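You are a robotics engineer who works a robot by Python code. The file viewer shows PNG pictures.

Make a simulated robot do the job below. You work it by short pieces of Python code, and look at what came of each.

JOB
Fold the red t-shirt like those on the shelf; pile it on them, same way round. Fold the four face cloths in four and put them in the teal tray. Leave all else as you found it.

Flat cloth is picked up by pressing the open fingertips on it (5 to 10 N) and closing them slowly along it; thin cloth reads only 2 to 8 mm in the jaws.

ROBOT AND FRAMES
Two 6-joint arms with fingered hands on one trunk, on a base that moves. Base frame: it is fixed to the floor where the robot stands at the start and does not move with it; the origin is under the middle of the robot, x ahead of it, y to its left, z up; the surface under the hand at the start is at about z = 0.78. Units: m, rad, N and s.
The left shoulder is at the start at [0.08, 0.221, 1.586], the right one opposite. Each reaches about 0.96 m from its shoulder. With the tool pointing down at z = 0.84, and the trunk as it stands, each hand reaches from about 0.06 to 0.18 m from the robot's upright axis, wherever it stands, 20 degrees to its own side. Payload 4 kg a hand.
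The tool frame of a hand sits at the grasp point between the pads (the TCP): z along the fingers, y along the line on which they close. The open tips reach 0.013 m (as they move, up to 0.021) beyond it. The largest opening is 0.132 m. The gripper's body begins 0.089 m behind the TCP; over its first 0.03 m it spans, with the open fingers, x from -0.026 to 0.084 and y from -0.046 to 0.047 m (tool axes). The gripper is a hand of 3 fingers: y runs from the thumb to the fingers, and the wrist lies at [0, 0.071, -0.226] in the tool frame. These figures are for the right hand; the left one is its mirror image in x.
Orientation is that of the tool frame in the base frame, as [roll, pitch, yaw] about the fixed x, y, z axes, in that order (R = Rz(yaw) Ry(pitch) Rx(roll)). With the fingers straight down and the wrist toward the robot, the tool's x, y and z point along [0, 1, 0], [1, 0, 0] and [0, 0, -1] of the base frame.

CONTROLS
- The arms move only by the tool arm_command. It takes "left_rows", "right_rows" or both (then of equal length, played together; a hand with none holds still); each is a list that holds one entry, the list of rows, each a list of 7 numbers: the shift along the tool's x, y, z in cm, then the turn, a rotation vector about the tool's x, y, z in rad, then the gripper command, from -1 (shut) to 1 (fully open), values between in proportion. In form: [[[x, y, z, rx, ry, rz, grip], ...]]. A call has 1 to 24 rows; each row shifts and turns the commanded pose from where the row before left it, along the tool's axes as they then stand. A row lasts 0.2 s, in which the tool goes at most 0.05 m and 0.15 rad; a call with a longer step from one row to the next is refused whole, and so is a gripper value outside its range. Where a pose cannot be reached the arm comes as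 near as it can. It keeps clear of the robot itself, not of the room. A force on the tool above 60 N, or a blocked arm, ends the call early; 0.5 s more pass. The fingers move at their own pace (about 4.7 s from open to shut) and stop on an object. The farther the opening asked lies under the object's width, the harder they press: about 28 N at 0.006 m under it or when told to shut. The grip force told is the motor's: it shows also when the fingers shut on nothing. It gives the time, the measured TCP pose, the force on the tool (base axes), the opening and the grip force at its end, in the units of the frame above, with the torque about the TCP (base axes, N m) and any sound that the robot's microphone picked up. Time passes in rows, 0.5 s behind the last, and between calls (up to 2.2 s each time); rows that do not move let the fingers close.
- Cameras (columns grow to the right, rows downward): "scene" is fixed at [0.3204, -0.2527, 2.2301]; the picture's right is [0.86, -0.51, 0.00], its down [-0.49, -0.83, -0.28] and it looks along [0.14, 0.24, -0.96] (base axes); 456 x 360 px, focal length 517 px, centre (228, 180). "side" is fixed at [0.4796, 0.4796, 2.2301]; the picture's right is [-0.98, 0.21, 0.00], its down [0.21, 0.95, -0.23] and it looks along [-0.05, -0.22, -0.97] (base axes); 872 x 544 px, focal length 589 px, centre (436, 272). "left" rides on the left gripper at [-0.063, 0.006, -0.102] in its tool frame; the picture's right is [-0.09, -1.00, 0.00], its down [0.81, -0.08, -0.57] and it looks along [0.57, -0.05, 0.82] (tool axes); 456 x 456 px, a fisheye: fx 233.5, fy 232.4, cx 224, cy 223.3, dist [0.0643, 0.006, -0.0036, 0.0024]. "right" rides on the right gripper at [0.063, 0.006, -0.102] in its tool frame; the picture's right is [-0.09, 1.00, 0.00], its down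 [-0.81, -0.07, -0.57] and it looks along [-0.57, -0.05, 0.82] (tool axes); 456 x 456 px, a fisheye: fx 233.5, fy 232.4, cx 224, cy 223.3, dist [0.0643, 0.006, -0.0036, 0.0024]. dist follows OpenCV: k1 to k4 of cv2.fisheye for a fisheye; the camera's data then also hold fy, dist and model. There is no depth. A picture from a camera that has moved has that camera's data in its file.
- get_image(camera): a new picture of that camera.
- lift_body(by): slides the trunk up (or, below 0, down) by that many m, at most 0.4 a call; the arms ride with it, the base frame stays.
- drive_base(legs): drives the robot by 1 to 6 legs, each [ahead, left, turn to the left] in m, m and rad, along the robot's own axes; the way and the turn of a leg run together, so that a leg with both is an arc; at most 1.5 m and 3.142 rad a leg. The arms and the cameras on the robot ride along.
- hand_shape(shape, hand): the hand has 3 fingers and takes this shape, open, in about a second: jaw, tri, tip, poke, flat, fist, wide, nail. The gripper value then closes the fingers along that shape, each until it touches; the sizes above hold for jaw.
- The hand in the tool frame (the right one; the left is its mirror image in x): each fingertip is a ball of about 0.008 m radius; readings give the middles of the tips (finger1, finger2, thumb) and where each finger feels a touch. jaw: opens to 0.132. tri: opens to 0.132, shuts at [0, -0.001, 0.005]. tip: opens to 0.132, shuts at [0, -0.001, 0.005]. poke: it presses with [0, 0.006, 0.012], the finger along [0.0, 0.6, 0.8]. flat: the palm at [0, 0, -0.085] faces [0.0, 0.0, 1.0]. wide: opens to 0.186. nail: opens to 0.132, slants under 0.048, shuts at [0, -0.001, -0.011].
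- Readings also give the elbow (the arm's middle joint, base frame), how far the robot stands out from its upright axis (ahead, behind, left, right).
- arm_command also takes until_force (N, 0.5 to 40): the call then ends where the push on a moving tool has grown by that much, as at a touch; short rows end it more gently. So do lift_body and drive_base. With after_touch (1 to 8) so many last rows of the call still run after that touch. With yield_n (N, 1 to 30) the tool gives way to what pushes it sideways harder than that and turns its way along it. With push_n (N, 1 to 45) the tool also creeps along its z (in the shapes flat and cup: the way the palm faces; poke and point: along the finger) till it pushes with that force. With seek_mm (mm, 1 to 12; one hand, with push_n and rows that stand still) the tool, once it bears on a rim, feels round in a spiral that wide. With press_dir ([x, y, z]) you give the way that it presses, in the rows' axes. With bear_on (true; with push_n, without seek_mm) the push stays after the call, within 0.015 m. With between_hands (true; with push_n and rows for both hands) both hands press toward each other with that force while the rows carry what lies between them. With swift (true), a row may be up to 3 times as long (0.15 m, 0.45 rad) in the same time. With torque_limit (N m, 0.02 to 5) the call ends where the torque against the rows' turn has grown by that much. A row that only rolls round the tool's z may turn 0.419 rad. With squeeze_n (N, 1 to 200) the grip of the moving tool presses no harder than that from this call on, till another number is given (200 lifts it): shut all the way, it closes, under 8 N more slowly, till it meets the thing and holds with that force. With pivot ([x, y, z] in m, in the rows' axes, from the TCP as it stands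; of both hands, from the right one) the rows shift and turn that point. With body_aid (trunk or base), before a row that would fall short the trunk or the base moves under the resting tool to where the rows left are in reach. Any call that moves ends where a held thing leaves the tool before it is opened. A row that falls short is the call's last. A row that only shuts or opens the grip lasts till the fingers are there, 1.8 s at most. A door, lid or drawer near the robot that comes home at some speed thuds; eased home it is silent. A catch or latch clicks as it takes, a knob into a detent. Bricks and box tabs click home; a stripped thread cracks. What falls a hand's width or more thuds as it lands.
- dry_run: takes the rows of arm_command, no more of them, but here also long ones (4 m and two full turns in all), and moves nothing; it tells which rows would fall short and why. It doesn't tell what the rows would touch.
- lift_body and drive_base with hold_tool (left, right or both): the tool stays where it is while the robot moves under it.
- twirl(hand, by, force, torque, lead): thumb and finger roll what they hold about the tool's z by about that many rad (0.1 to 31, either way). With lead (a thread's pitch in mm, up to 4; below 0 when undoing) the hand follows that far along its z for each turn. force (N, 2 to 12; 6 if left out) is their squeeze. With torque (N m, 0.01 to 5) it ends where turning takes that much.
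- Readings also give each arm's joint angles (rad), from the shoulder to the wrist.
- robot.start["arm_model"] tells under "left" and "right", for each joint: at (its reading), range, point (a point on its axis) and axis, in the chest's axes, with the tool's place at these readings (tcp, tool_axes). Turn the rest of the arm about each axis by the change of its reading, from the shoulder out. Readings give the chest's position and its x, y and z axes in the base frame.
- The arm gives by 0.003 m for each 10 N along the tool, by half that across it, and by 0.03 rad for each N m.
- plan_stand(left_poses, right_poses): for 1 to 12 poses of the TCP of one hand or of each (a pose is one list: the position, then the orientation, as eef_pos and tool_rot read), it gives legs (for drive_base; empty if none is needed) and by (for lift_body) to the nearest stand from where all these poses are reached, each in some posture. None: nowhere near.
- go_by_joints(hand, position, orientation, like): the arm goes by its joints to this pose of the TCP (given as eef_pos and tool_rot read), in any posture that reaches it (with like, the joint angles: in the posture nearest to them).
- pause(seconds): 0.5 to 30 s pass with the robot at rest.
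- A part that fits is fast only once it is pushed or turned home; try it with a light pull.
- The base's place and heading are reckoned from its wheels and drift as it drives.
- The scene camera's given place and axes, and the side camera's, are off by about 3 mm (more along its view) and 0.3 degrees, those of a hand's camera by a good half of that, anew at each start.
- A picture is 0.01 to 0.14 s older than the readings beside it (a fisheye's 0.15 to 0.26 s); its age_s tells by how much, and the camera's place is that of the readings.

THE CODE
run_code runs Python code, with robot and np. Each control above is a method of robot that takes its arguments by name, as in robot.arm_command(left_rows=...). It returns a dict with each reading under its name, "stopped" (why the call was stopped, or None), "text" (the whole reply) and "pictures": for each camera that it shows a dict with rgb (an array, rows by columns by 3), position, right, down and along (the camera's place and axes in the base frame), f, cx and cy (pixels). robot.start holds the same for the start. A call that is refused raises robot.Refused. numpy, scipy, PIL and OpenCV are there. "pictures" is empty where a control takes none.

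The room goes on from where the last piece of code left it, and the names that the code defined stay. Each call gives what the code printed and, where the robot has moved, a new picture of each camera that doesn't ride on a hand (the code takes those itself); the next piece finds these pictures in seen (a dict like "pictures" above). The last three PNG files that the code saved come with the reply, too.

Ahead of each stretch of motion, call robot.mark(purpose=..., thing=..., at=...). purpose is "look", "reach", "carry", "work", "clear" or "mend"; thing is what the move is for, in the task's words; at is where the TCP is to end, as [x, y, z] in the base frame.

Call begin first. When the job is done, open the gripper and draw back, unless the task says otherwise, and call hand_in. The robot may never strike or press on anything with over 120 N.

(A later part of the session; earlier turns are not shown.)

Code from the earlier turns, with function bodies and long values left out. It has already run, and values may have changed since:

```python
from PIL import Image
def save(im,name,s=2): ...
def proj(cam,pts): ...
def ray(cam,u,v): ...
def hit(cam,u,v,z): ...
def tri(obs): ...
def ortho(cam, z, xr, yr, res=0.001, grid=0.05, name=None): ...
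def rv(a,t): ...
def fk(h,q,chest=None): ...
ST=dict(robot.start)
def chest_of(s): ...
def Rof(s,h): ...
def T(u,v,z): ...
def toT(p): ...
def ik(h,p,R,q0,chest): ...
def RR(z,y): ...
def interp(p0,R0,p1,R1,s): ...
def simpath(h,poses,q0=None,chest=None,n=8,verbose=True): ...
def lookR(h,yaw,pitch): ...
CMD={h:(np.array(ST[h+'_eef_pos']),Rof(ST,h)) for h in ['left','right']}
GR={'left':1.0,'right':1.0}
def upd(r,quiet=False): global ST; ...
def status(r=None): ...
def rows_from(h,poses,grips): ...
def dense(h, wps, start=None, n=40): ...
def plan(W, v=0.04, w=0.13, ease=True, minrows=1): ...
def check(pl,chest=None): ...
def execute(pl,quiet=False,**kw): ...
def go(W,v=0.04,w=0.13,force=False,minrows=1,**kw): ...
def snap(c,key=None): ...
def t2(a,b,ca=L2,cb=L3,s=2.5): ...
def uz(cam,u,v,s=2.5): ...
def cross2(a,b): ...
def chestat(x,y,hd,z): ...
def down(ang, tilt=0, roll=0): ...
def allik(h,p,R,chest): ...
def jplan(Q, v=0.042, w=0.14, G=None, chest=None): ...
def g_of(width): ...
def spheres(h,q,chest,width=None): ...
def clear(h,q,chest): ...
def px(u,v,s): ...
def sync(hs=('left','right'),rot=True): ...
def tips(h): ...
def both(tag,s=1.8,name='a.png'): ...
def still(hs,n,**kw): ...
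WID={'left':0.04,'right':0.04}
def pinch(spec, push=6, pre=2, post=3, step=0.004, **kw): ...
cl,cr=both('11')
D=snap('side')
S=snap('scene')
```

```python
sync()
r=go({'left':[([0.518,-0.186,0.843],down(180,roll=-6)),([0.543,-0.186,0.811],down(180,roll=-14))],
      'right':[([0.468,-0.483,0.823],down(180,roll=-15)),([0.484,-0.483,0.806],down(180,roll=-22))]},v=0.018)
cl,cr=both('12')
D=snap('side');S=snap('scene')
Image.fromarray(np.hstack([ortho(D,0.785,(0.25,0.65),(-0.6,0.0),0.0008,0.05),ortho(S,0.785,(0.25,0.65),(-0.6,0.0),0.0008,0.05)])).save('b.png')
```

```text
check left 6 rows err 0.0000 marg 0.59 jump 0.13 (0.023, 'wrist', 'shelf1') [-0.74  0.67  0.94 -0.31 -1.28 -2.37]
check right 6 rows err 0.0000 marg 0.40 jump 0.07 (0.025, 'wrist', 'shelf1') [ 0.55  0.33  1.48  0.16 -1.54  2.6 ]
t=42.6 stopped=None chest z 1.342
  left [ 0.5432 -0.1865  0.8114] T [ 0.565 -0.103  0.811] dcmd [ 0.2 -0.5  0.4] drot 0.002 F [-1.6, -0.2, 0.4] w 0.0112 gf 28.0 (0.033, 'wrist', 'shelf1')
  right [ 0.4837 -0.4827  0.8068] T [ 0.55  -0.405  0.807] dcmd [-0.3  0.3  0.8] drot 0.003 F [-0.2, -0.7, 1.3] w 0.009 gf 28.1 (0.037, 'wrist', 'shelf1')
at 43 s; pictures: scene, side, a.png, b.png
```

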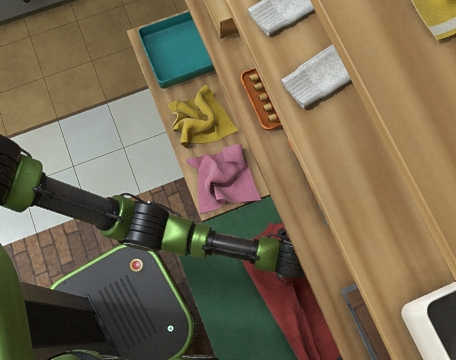

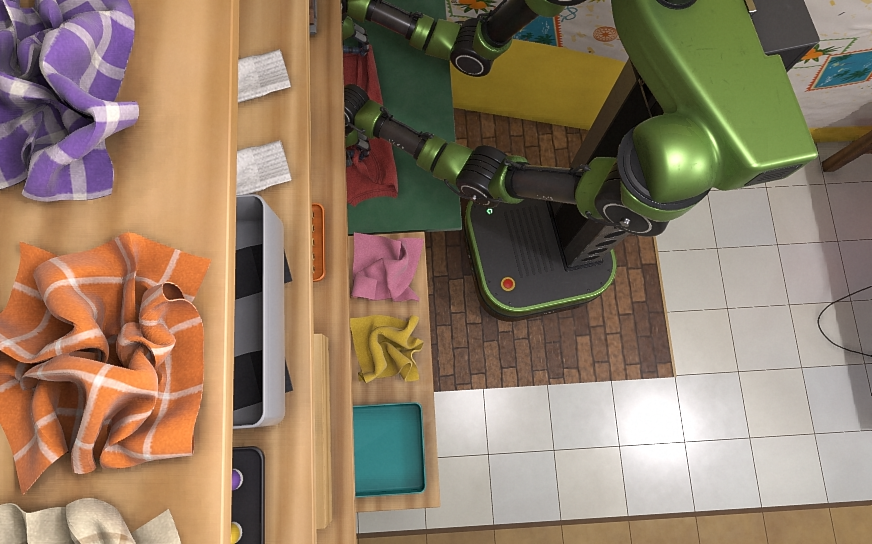

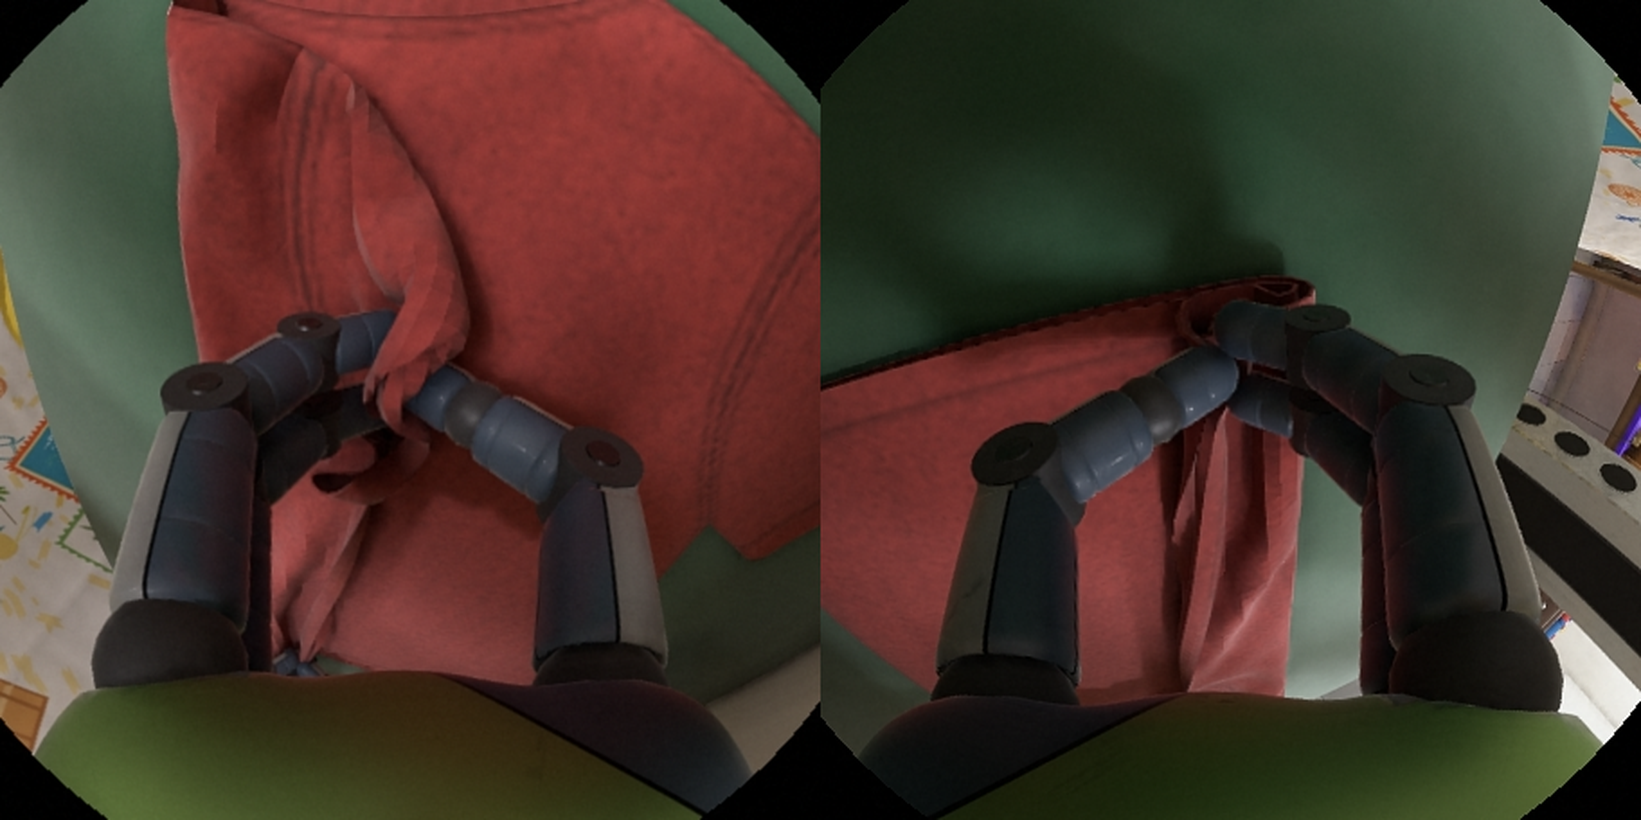

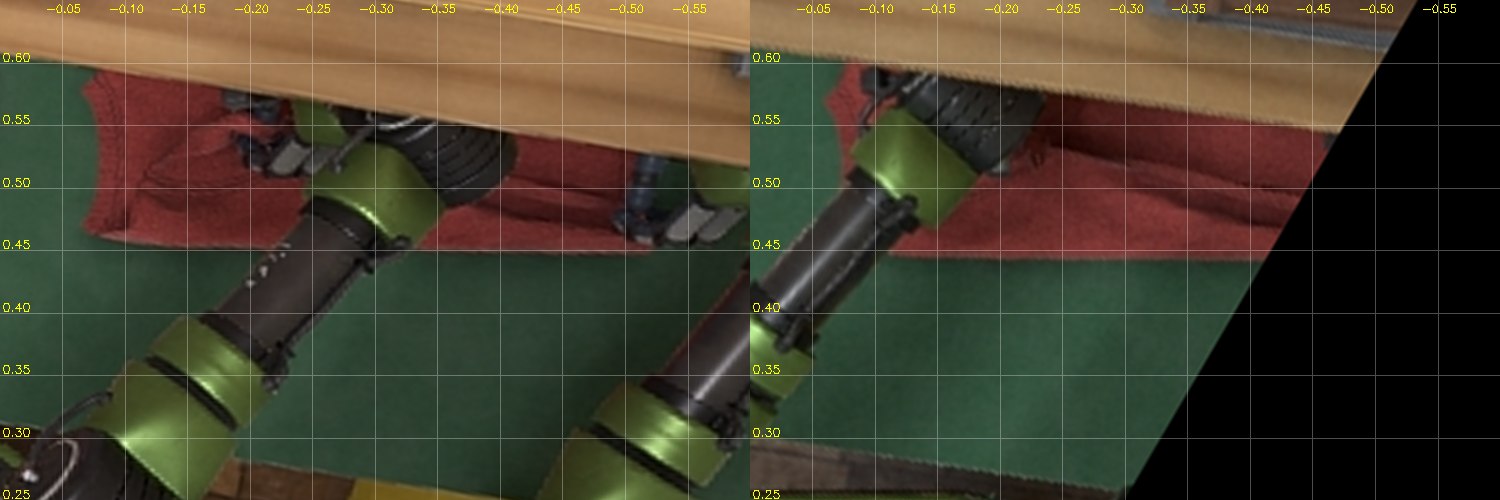

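```python
sync()
robot.mark(purpose='clear',thing='red t-shirt, near side folded',at=[0.60,-0.186,0.835])
pl=plan({'left':[([0.548,-0.186,0.811],down(180,roll=-12),g_of(0.03))],'right':[([0.490,-0.483,0.807],down(180,roll=-18),g_of(0.03))]},minrows=5,ease=False)
p2={h:(CMD[h],GR[h]) for h in CMD}
def chain(parts):
    # parts: list of (W,kwargs); plans them one after another as one row list
    sv=(dict(CMD),dict(GR)); out={}
    for W,kw in parts:
        pl=plan(W,**kw)
        for h in pl:
            out.setdefault(h,([],[])); out[h][0].extend(pl[h][0]); out[h][1].extend(pl[h][1])
            CMD[h]=pl[h][0][-1]; GR[h]=pl[h][1][-1]
    CMD.update(sv[0]); GR.update(sv[1]); return out
WID={'left':0.035,'right':0.035}
pl=chain([({'left':[([0.548,-0.186,0.811],down(180,roll=-12),g_of(0.034))],'right':[([0.490,-0.483,0.807],down(180,roll=-18),g_of(0.034))]},dict(minrows=7,ease=False)),
          ({'left':[([0.59,-0.186,0.812],down(180,roll=0)),([0.612,-0.186,0.835],down(180,roll=6))],'right':[([0.535,-0.483,0.806],down(180,roll=-5)),([0.565,-0.483,0.835],down(182,roll=3))]},dict(v=0.02))])
if check(pl): r=execute(pl)
cl,cr=both('13')
D=snap('side');S=snap('scene')
Image.fromarray(np.hstack([ortho(D,0.785,(0.25,0.65),(-0.6,0.0),0.0008,0.05),ortho(S,0.785,(0.25,0.65),(-0.6,0.0),0.0008,0.05)])).save('b.png')
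Image.fromarray(np.hstack([ortho(cl,0.785,(0.38,0.82),(-0.55,0.0),0.0007,0.05),ortho(cr,0.785,(0.38,0.82),(-0.55,0.0),0.0007,0.05)])).save('c.png')
```

```text
check left 13 rows err 0.0000 marg 0.64 jump 0.07 (0.029, 'wrist', 'shelf1') [-0.75  0.64  1.02 -0.59 -1.08 -2.27]
check right 13 rows err 0.0000 marg 0.40 jump 0.08 (0.024, 'wrist', 'shelf1') [ 0.58  0.29  1.58  0.43 -1.25  2.52]
t=45.8 stopped=None chest z 1.342
  left [ 0.6122 -0.1854  0.8347] T [ 0.633 -0.092  0.835] dcmd [ 0.2  0.6 -0.3] drot 0.004 F [-0.9, -0.8, -1.4] w 0.0328 gf 0.2 (0.028, 'wrist', 'shelf1')
  right [ 0.5655 -0.4831  0.8344] T [ 0.631 -0.393  0.834] dcmd [ 0.5 -0.1 -0.6] drot 0.005 F [0.5, -0.1, -0.6] w 0.032 gf 0.1 (0.023, 'wrist', 'shelf1')
at 46 s; pictures: scene, side, a.png, b.png, c.png
```

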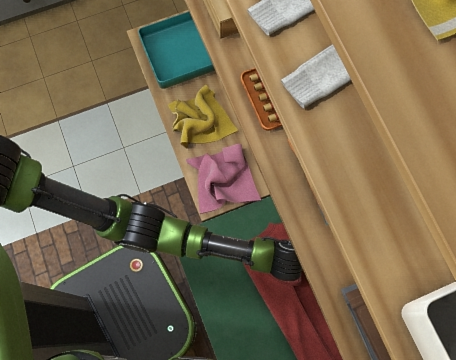

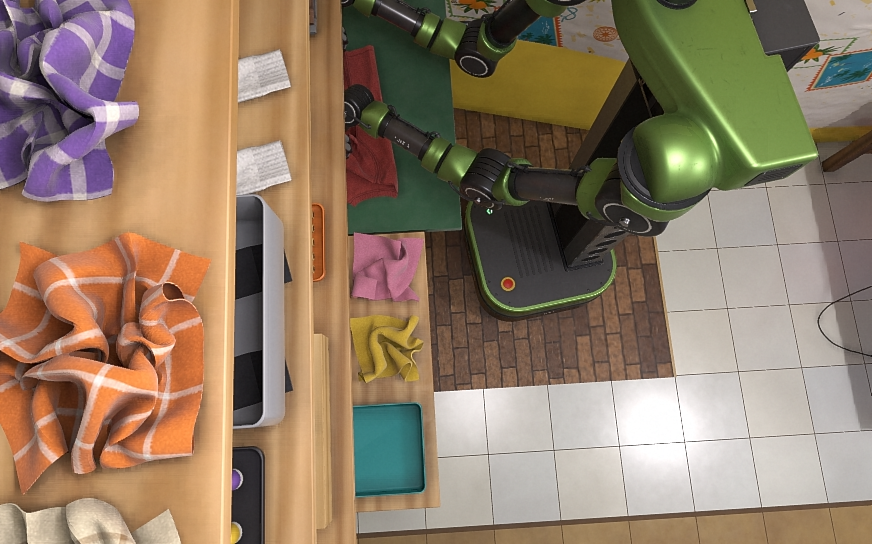

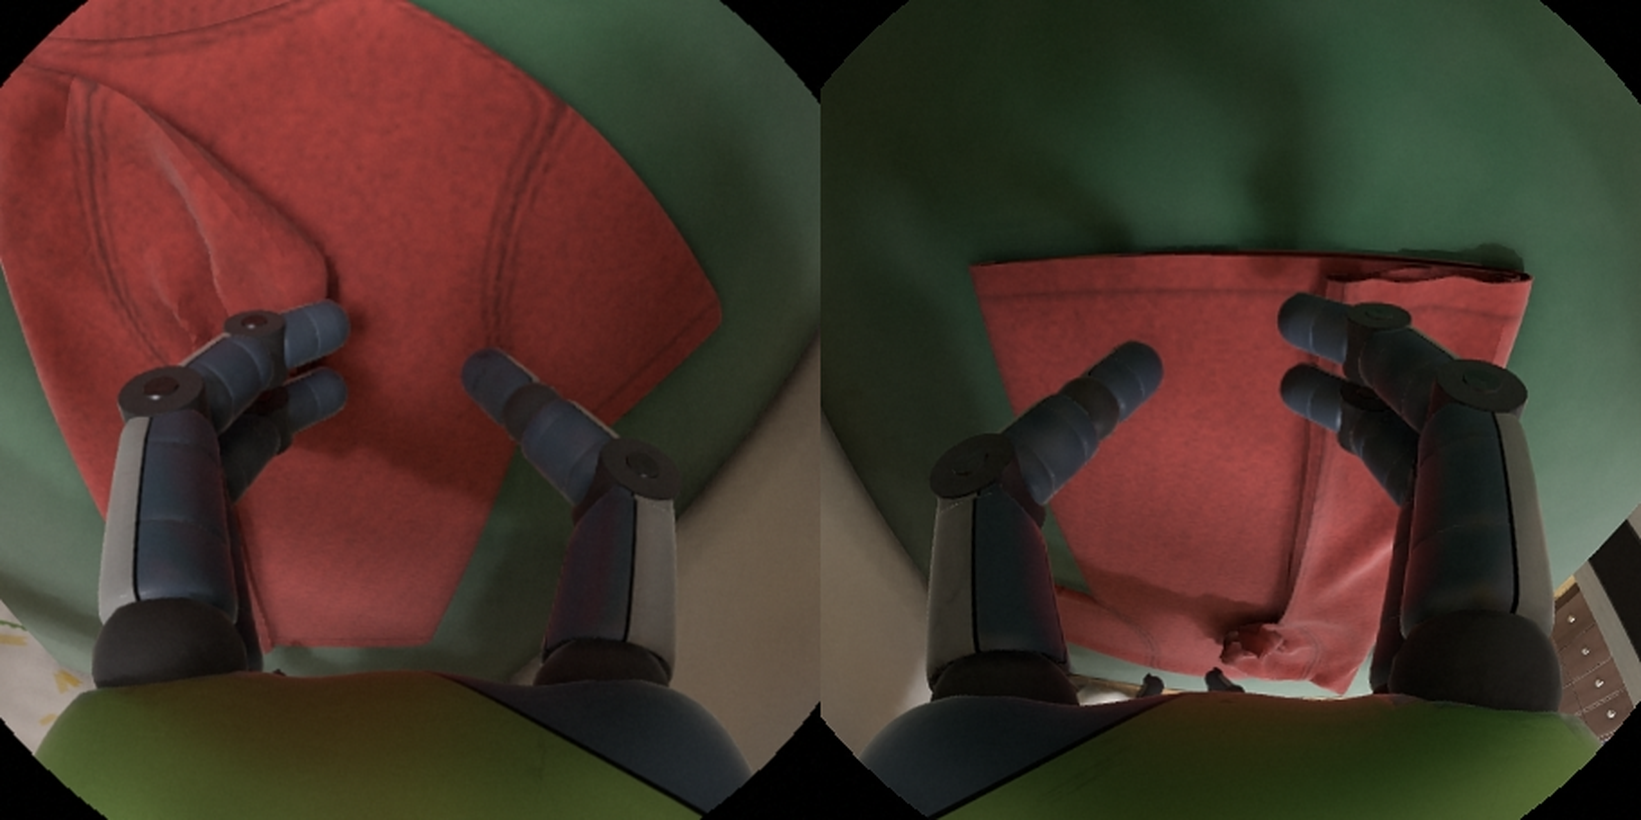

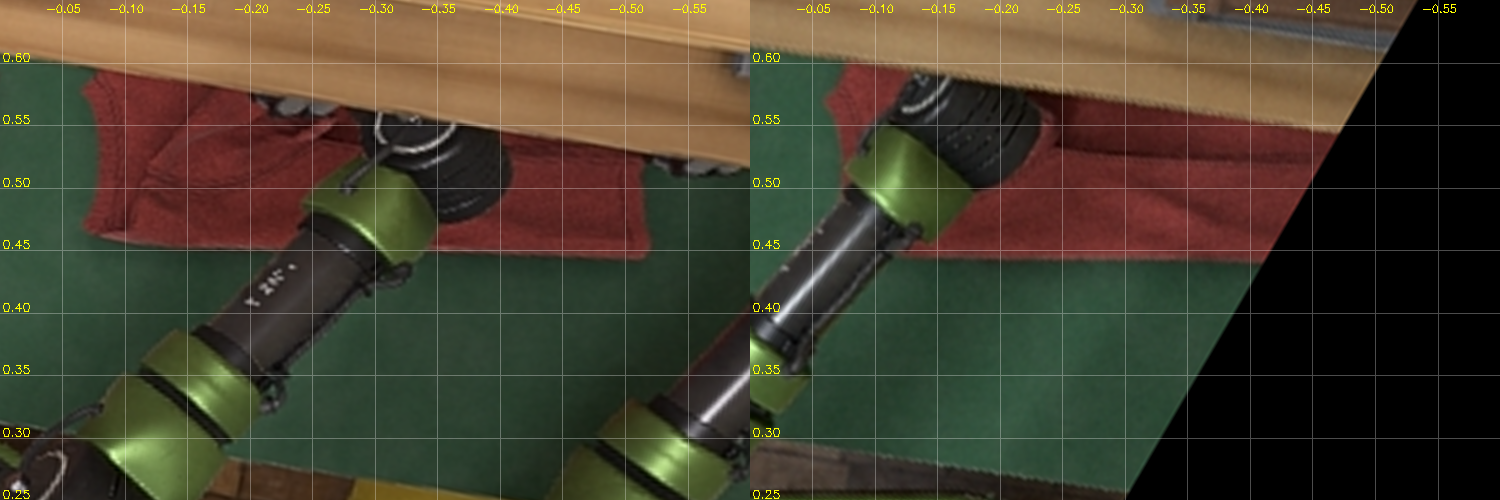

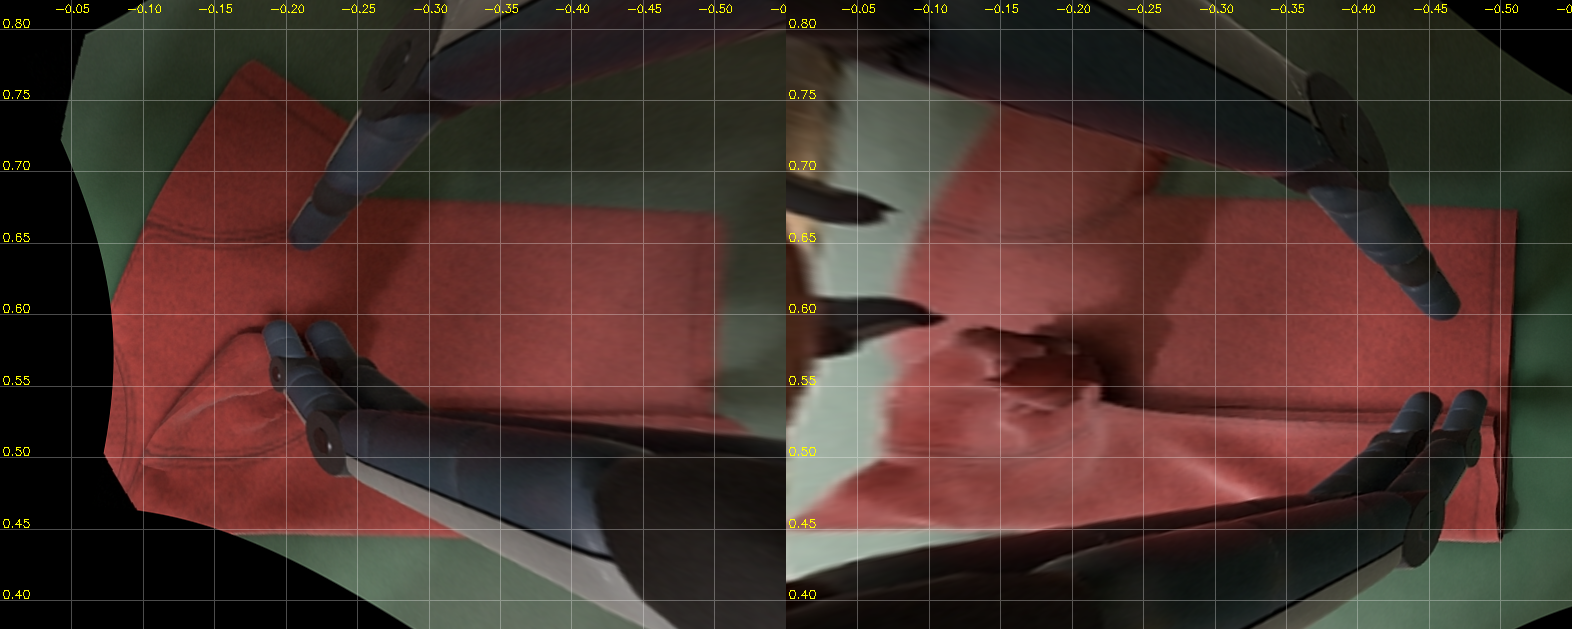

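```python
robot.mark(purpose='reach',thing='red t-shirt, far sleeve and hem corner',at=[0.742,-0.195,0.796])
r=robot.drive_base(legs=[[0.0,-0.152,-0.146]],hold_tool='both'); upd(r); print(r['text'])
cl,cr=both('14')
Image.fromarray(np.hstack([ortho(cl,0.785,(0.38,0.82),(-0.55,0.0),0.0007,0.05),ortho(cr,0.785,(0.38,0.82),(-0.55,0.0),0.0007,0.05)])).save('c.png')
```

```text
t=49.7 stopped=None chest z 1.342
  left [ 0.6121 -0.1845  0.8343] T [ 0.633 -0.091  0.834] dcmd [ 0.1  1.5 -0.7] drot 0.009 F [-1.2, -1.0, -0.6] w 0.0328 gf 0.0 (0.029, 'wrist', 'shelf1')
  right [ 0.5685 -0.4827  0.8345] T [ 0.634 -0.392  0.834] dcmd [ 3.5  0.3 -0.5] drot 0.012 F [0.7, 0.0, 0.0] w 0.032 gf 0.2 (0.024, 'wrist', 'shelf1')
time_s: 49.7
left_eef_pos: [0.6121, -0.1845, 0.8343]
left_tool_rot: [-3.039, -0.005, -1.563]
left_force: [-1.2, -1.0, -0.6]
left_wrist_torque: [0.16, -0.21, 0.05]
left_gripper_width: 0.0328
left_grip_force: 0.0
left_shape: jaw
left_fingertips: [[-0.0121, 0.0256, 0.0062], [0.0122, 0.0254, 0.0043], [-0.0003, -0.0267, 0.0041]]
left_joint angles: [-0.375, 0.279, 0.0, 1.581, -0.398, -1.157, -2.592]
left_elbow: [0.221, -0.018, 0.992]
right_eef_pos: [0.5685, -0.4827, 0.8345]
right_tool_rot: [-3.091, -0.002, -1.524]
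right_force: [0.7, 0.0, 0.0]
right_wrist_torque: [0.02, 0.09, -0.01]
right_gripper_width: 0.032
right_grip_force: 0.2
right_shape: jaw
right_fingertips: [[0.0114, 0.0258, 0.0052], [-0.0116, 0.0254, 0.0067], [-0.0001, -0.0252, 0.005]]
right_joint angles: [0.082, 0.223, 0.0, 1.672, 0.192, -1.169, 2.869]
right_elbow: [0.156, -0.413, 0.984]
trunk travel left (down, up): [-0.594, 0.246]
robot x, y, heading: [-0.0109, -0.1558, -0.133]
stands out: [0.68, 0.29, 0.31, 0.34]
chest position: [-0.0073, -0.1579, 1.3416]
chest axes: [[0.9907, -0.1363, -0.0026], [0.1363, 0.9907, 0.0001], [0.0025, -0.0004, 1.0]]
at 50 s; pictures: scene, side, a.png, c.png
```

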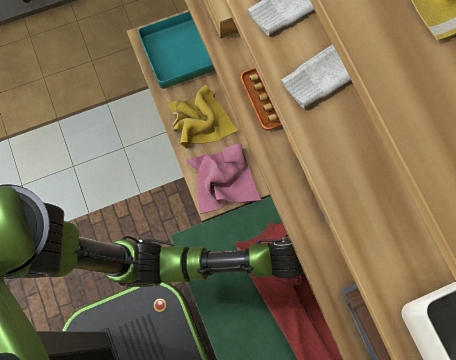

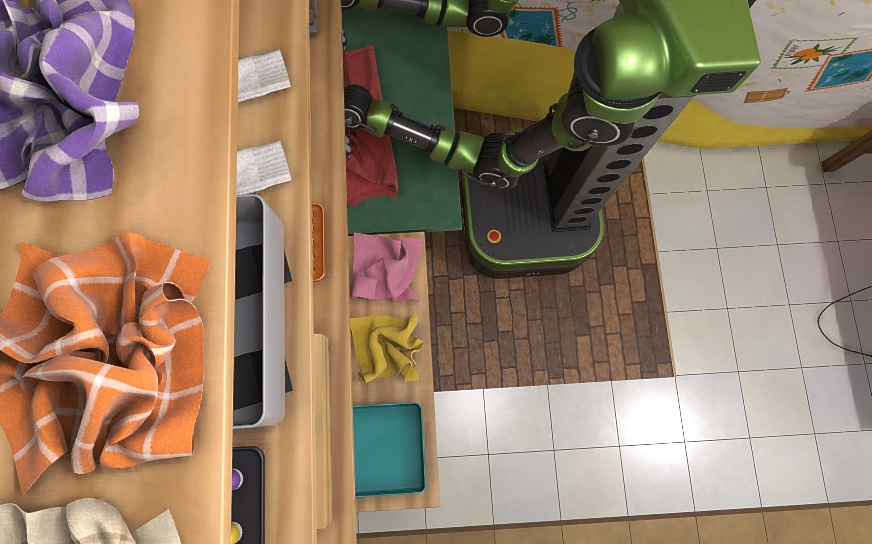

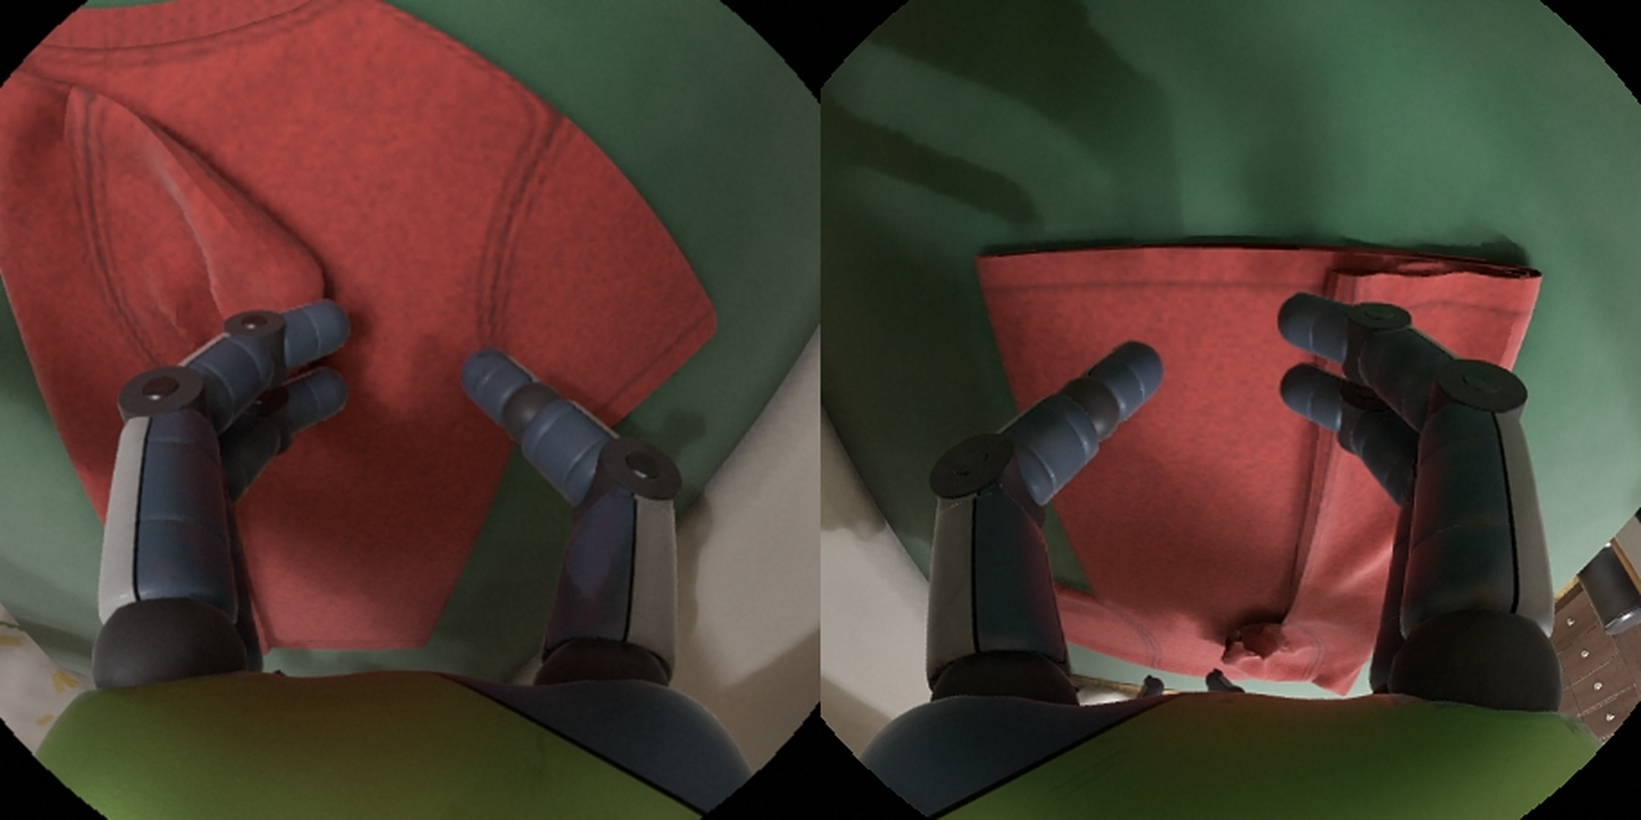

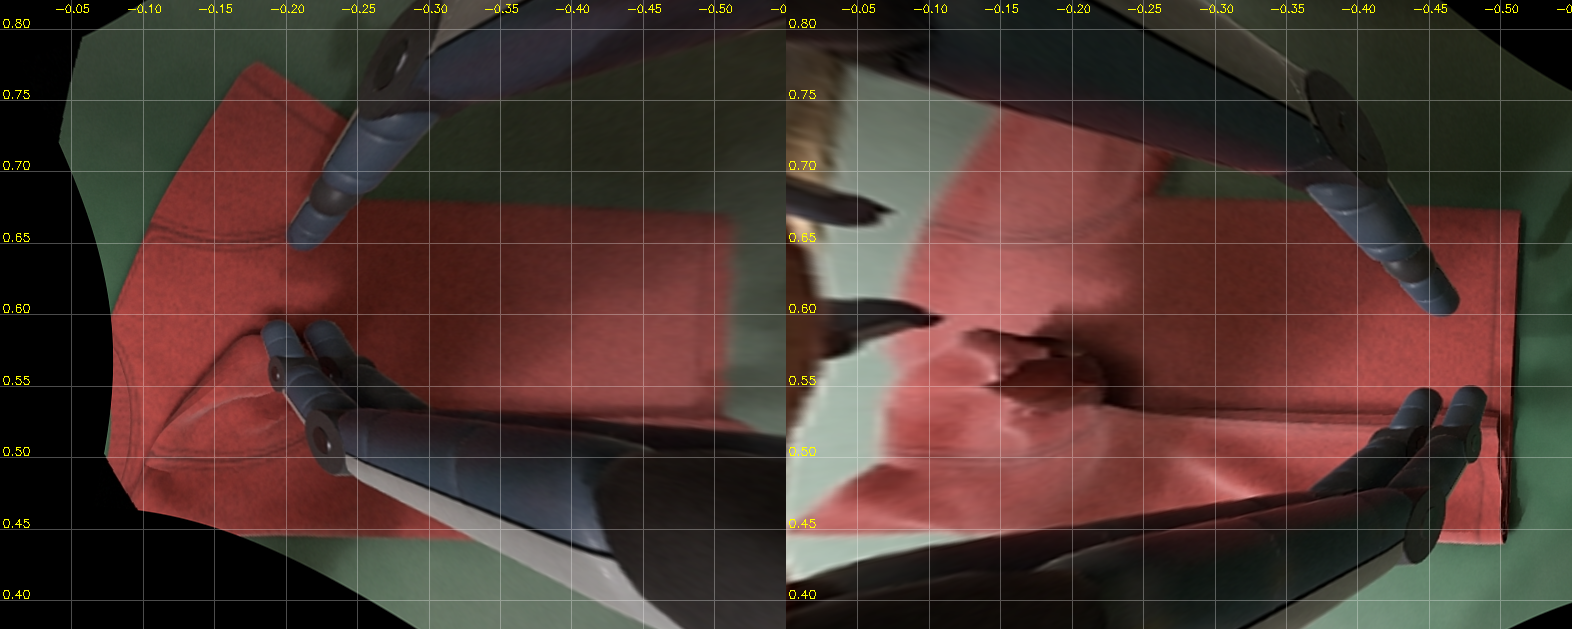

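```python
sync(); WID={'left':0.046,'right':0.034}
RL=down(176,roll=-3); RRt=down(185,roll=-3)
r=go({'left':[([0.735,-0.199,0.826],RL,g_of(0.047)),([0.7395,-0.199,0.803],RL)],
      'right':[([0.650,-0.491,0.826],RRt,g_of(0.034)),([0.653,-0.491,0.803],RRt)]},v=0.03)
cl,cr=both('15',name='b.png')
print(tips('left'),tips('right'))
Image.fromarray(np.hstack([ortho(cl,0.783,(0.64,0.82),(-0.3,-0.1),0.0003,0.025),ortho(cr,0.783,(0.55,0.73),(-0.57,-0.37),0.0003,0.025)])).save('c.png')
```

```text
check left 6 rows err 0.0000 marg 0.28 jump 0.24 (0.026, 'wrist', 'shelf1') [-0.26  0.8   0.66 -0.26 -0.86 -2.7 ]
check right 6 rows err 0.0000 marg 0.14 jump 0.12 (0.025, 'wrist', 'shelf1') [ 0.06  0.53  1.14  0.2  -1.05  2.81]
t=51.5 stopped=None chest z 1.342
  left [ 0.7402 -0.1999  0.8037] T [ 0.762 -0.087  0.804] dcmd [ 0.7 -0.9  0.7] drot 0.004 F [-1.2, -0.1, -0.3] w 0.0454 gf 0.2 (0.045, 'fore', 'shelf1')
  right [ 0.6531 -0.4921  0.8028] T [ 0.719 -0.389  0.803] dcmd [ 0.1 -1.1 -0.2] drot 0.003 F [0.3, 0.3, 0.0] w 0.032 gf 0.0 (0.048, 'wrist', 'shelf1')
[[ 0.70992493 -0.18571017  0.79902682]
 [ 0.70769512 -0.20941159  0.80015845]
 [ 0.77308653 -0.20194485  0.79826084]] [[ 0.62817653 -0.50577172  0.79898626]
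 [ 0.6264565  -0.48283698  0.79742131]
 [ 0.67789646 -0.48980465  0.796482  ]]
at 51 s; pictures: scene, side, b.png, c.png
```

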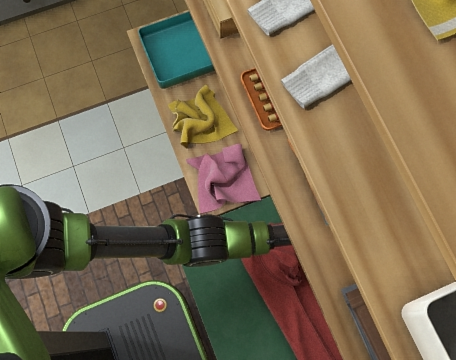

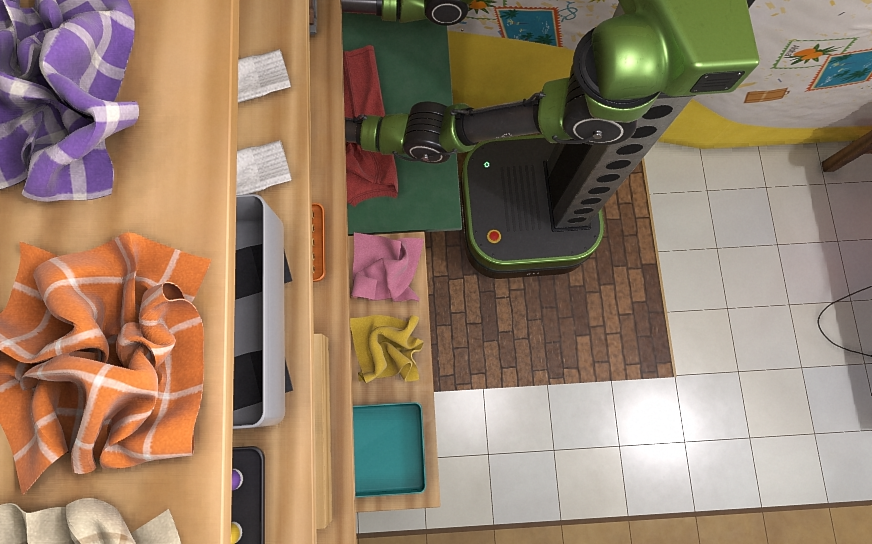

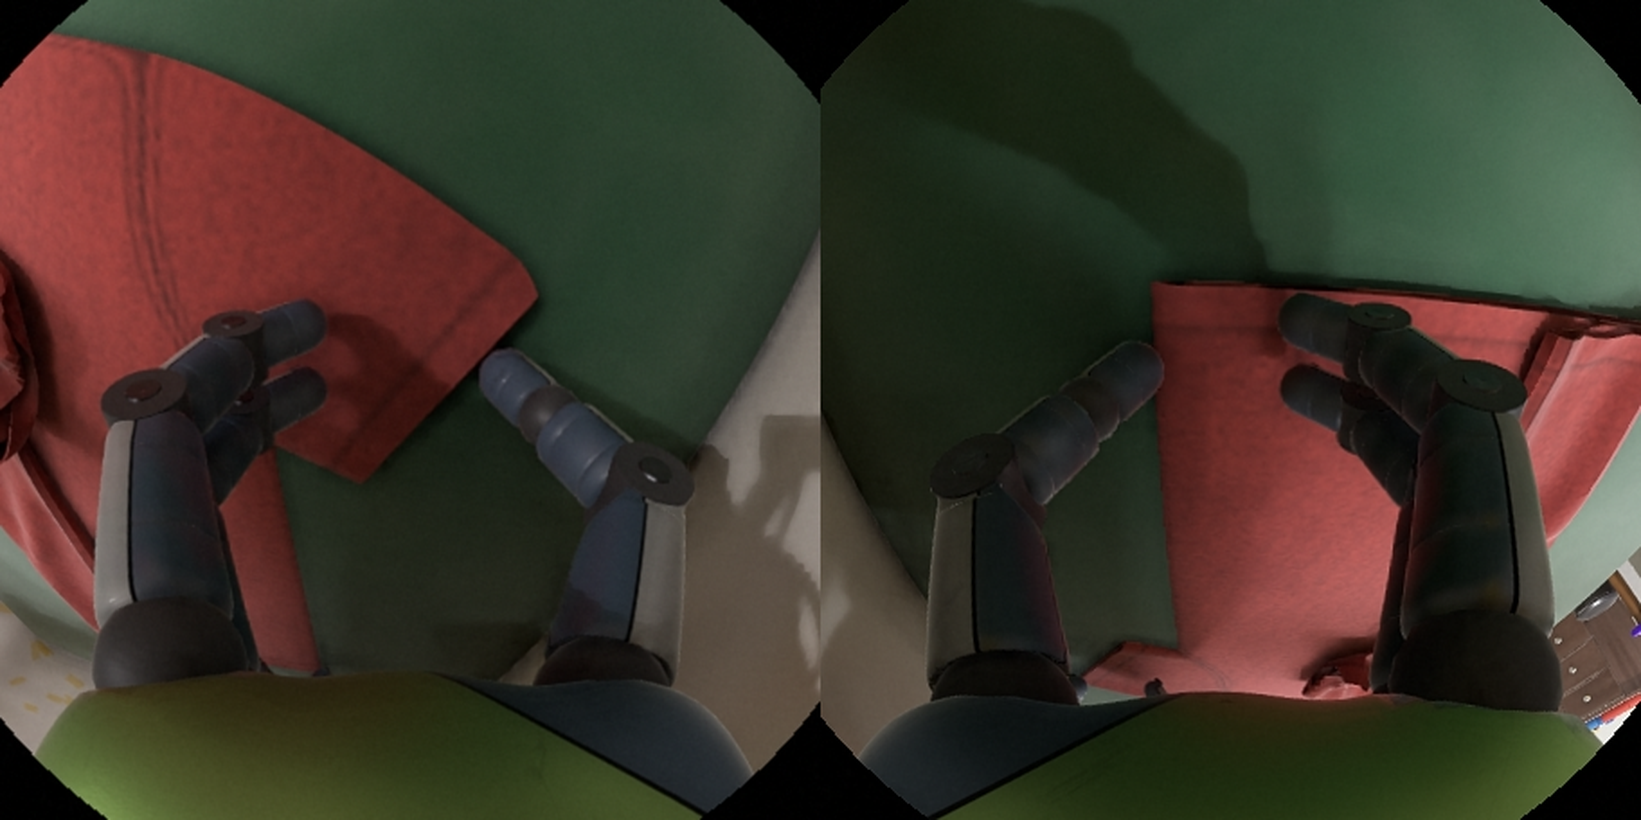

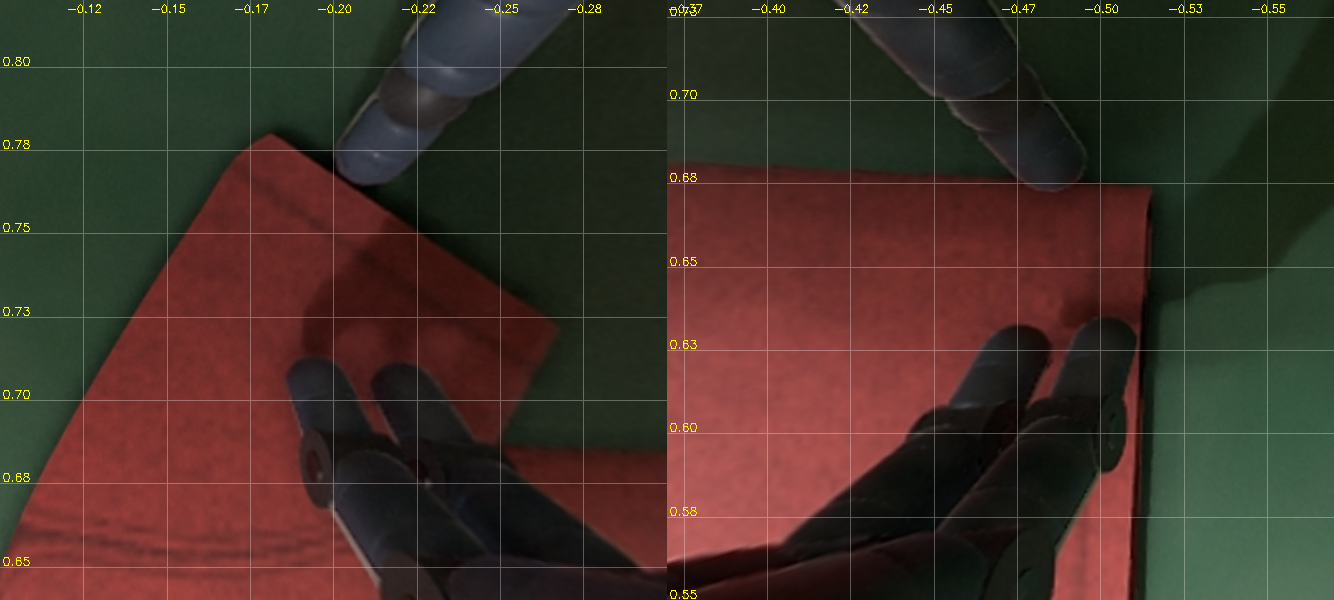

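```python
def pinch(spec,push=6,pre=4,post=3,step=0.004,shift=None,**kw):
    w0={h:(GR[h]+1)/2*0.132 for h in spec}; n=max(max(1,int(np.floor(w/step+1e-6))) for w in w0.values()); args={}
    for h,k in spec.items():
        nh=max(1,int(np.floor(w0[h]/step+1e-6)))
        rows=[[0,0,0,0,0,0,GR[h]] for i in range(pre+n-nh)]
        if shift and h in shift:
            d=CMD[h][1].T@np.array(shift[h])*100; rows[0][0]=float(d[0]); rows[0][1]=float(d[1])
        for i in range(nh):
            rows.append([0,k*100*(w0[h]-0.005)/2/nh,0,0,0,0,float(max(-1,g_of(w0[h]*(1-(i+1)/nh))))])
        rows+=[[0,0,0,0,0,0,-1]]*post
        args[h+'_rows']=[rows]
    if push: kw['push_n']=push
    r=robot.arm_command(**args,**kw); upd(r,quiet=True)
    for h in spec: GR[h]=-1.0; WID[h]=0.005
    sync(spec.keys(),rot=False); status()
    for h in spec: print(h,ST[h+'_fingertips'])
    return r
robot.mark(purpose='work',thing='red t-shirt, fold the far side in',at=[0.53,-0.2,0.815])
r=pinch({'left':1,'right':1},push=7,pre=5,shift={'left':[0.004,0,0],'right':[0.003,-0.001,0]})
both('16');
```

```text
t=55.6 stopped=None chest z 1.342
  left [ 0.724  -0.1982  0.7919] T [ 0.745 -0.088  0.792] dcmd [0. 0. 0.] drot 0.007 F [1.1, -0.1, 7.9] w 0.0068 gf 28.2 (0.059, 'wrist', 'shelf1')
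  right [ 0.643  -0.4936  0.7916] T [ 0.71  -0.392  0.792] dcmd [0. 0. 0.] drot 0.005 F [4.1, 0.9, 6.4] w 0.0115 gf 27.7 (0.059, 'wrist', 'shelf1')
left [[-0.0117, 0.0048, 0.0016], [0.0123, 0.0015, 0.0009], [-0.0004, -0.0018, -0.0013]]
right [[0.0118, 0.0057, 0.002], [-0.0122, 0.007, 0.0023], [-0.0001, -0.0051, -0.0003]]
at 56 s; pictures: scene, side, a.png
```

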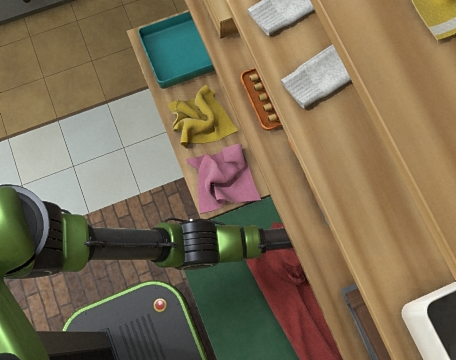

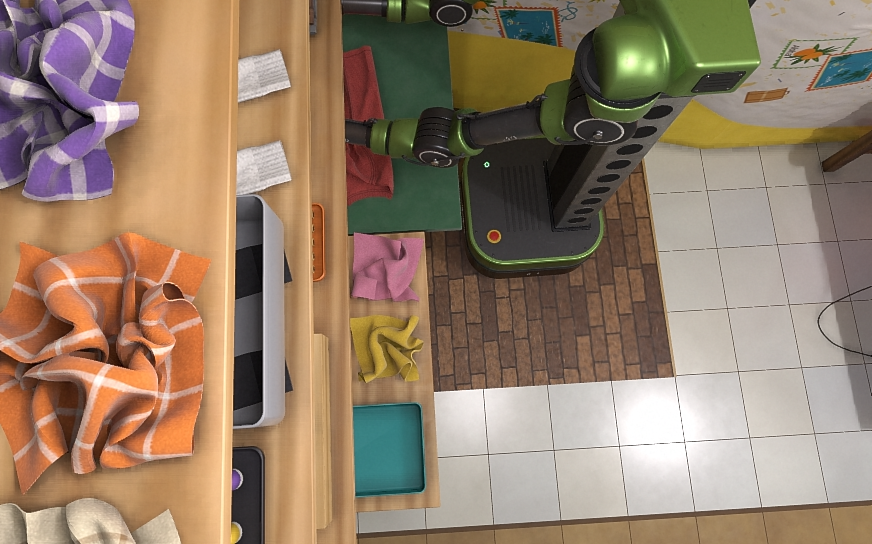

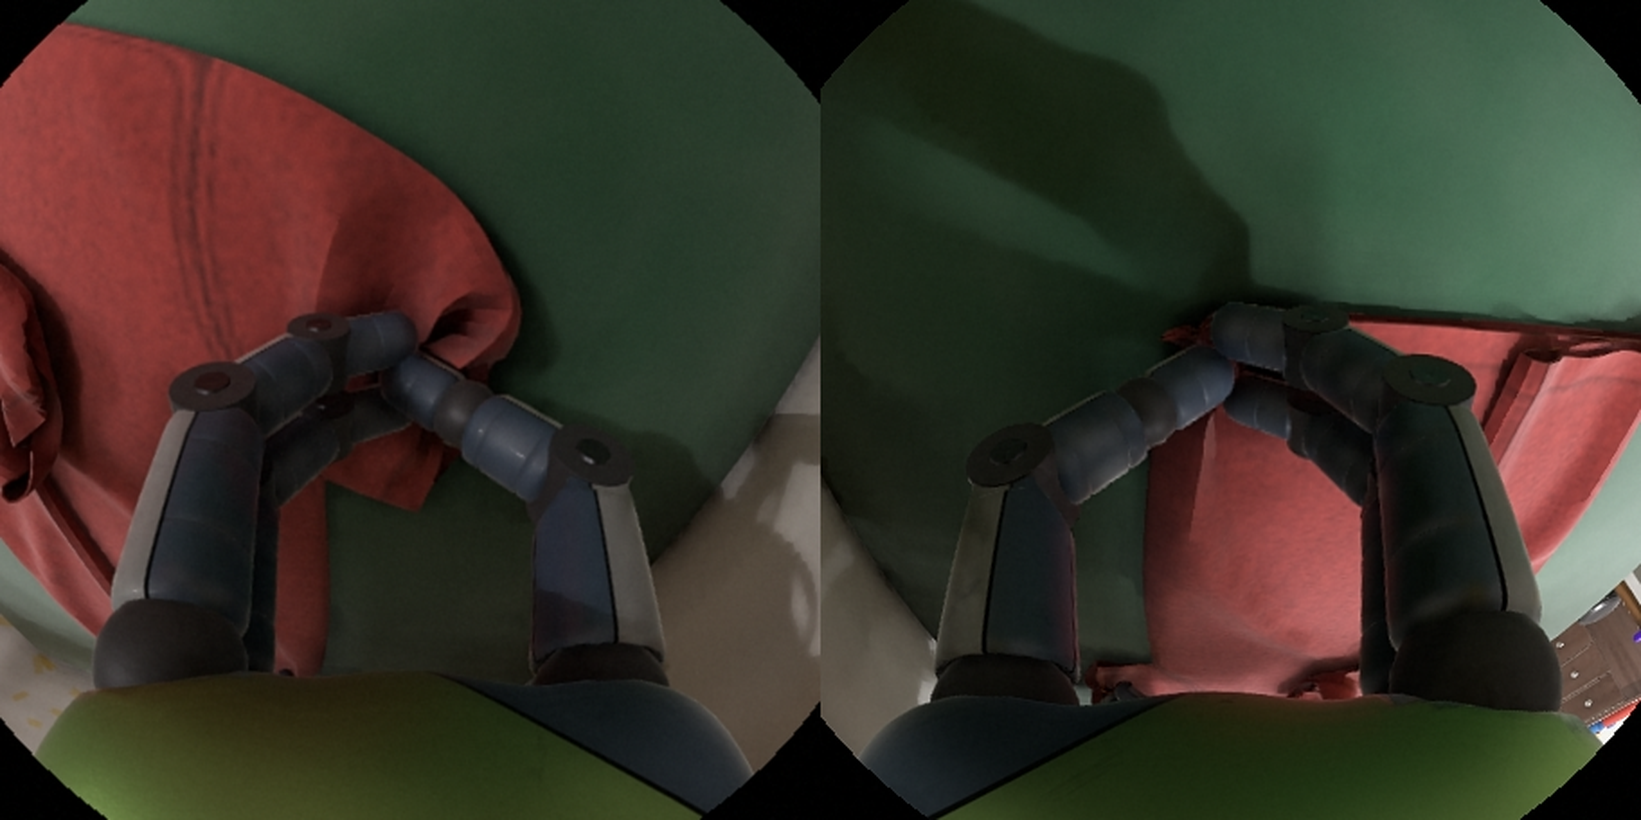

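```python
r=go({'left':[([0.716,-0.198,0.822],down(178,roll=3)),([0.690,-0.198,0.848],down(180,roll=13)),([0.635,-0.198,0.862],down(180,roll=25))],
      'right':[([0.641,-0.493,0.806],down(185,roll=3)),([0.636,-0.493,0.814],down(185,roll=13)),([0.626,-0.493,0.820],down(185,roll=25))]},v=0.016)
for h in ['left','right']: print(ST[h+'_fingertips'])
cl,cr=both('17')
Image.fromarray(np.hstack([ortho(cl,0.785,(0.38,0.82),(-0.55,0.0),0.0007,0.05),ortho(cr,0.785,(0.38,0.82),(-0.55,0.0),0.0007,0.05)])).save('c.png')
```

```text
check left 9 rows err 0.0000 marg 0.31 jump 0.15 (0.029, 'wrist', 'shelf1') [-0.45  0.2   1.64 -0.69 -0.91 -2.4 ]
check right 9 rows err 0.0000 marg 0.20 jump 0.07 (0.055, 'wrist', 'shelf1') [ 0.14  0.17  1.56  0.53 -0.69  2.56]
t=58.0 stopped=None chest z 1.342
  left [ 0.6325 -0.1975  0.8578] T [ 0.655 -0.101  0.858] dcmd [-2.5  0.5 -4.2] drot 0.004 F [-0.7, -1.7, -2.0] w 0.0022 gf 27.8 (0.059, 'wrist', 'shelf1')
  right [ 0.624  -0.4935  0.8154] T [ 0.691 -0.395  0.815] dcmd [-2.  -0.5 -4.6] drot 0.005 F [1.3, 1.3, -0.5] w 0.0115 gf 27.8 (0.09, 'wrist', 'shelf1')
[[-0.0116, 0.0054, 0.002], [0.0115, 0.0015, 0.0019], [-0.0002, 0.0004, -0.0003]]
[[0.0118, 0.0057, 0.002], [-0.012, 0.007, 0.0035], [-0.0001, -0.0051, -0.0003]]
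at 58 s; pictures: scene, side, a.png, c.png
```

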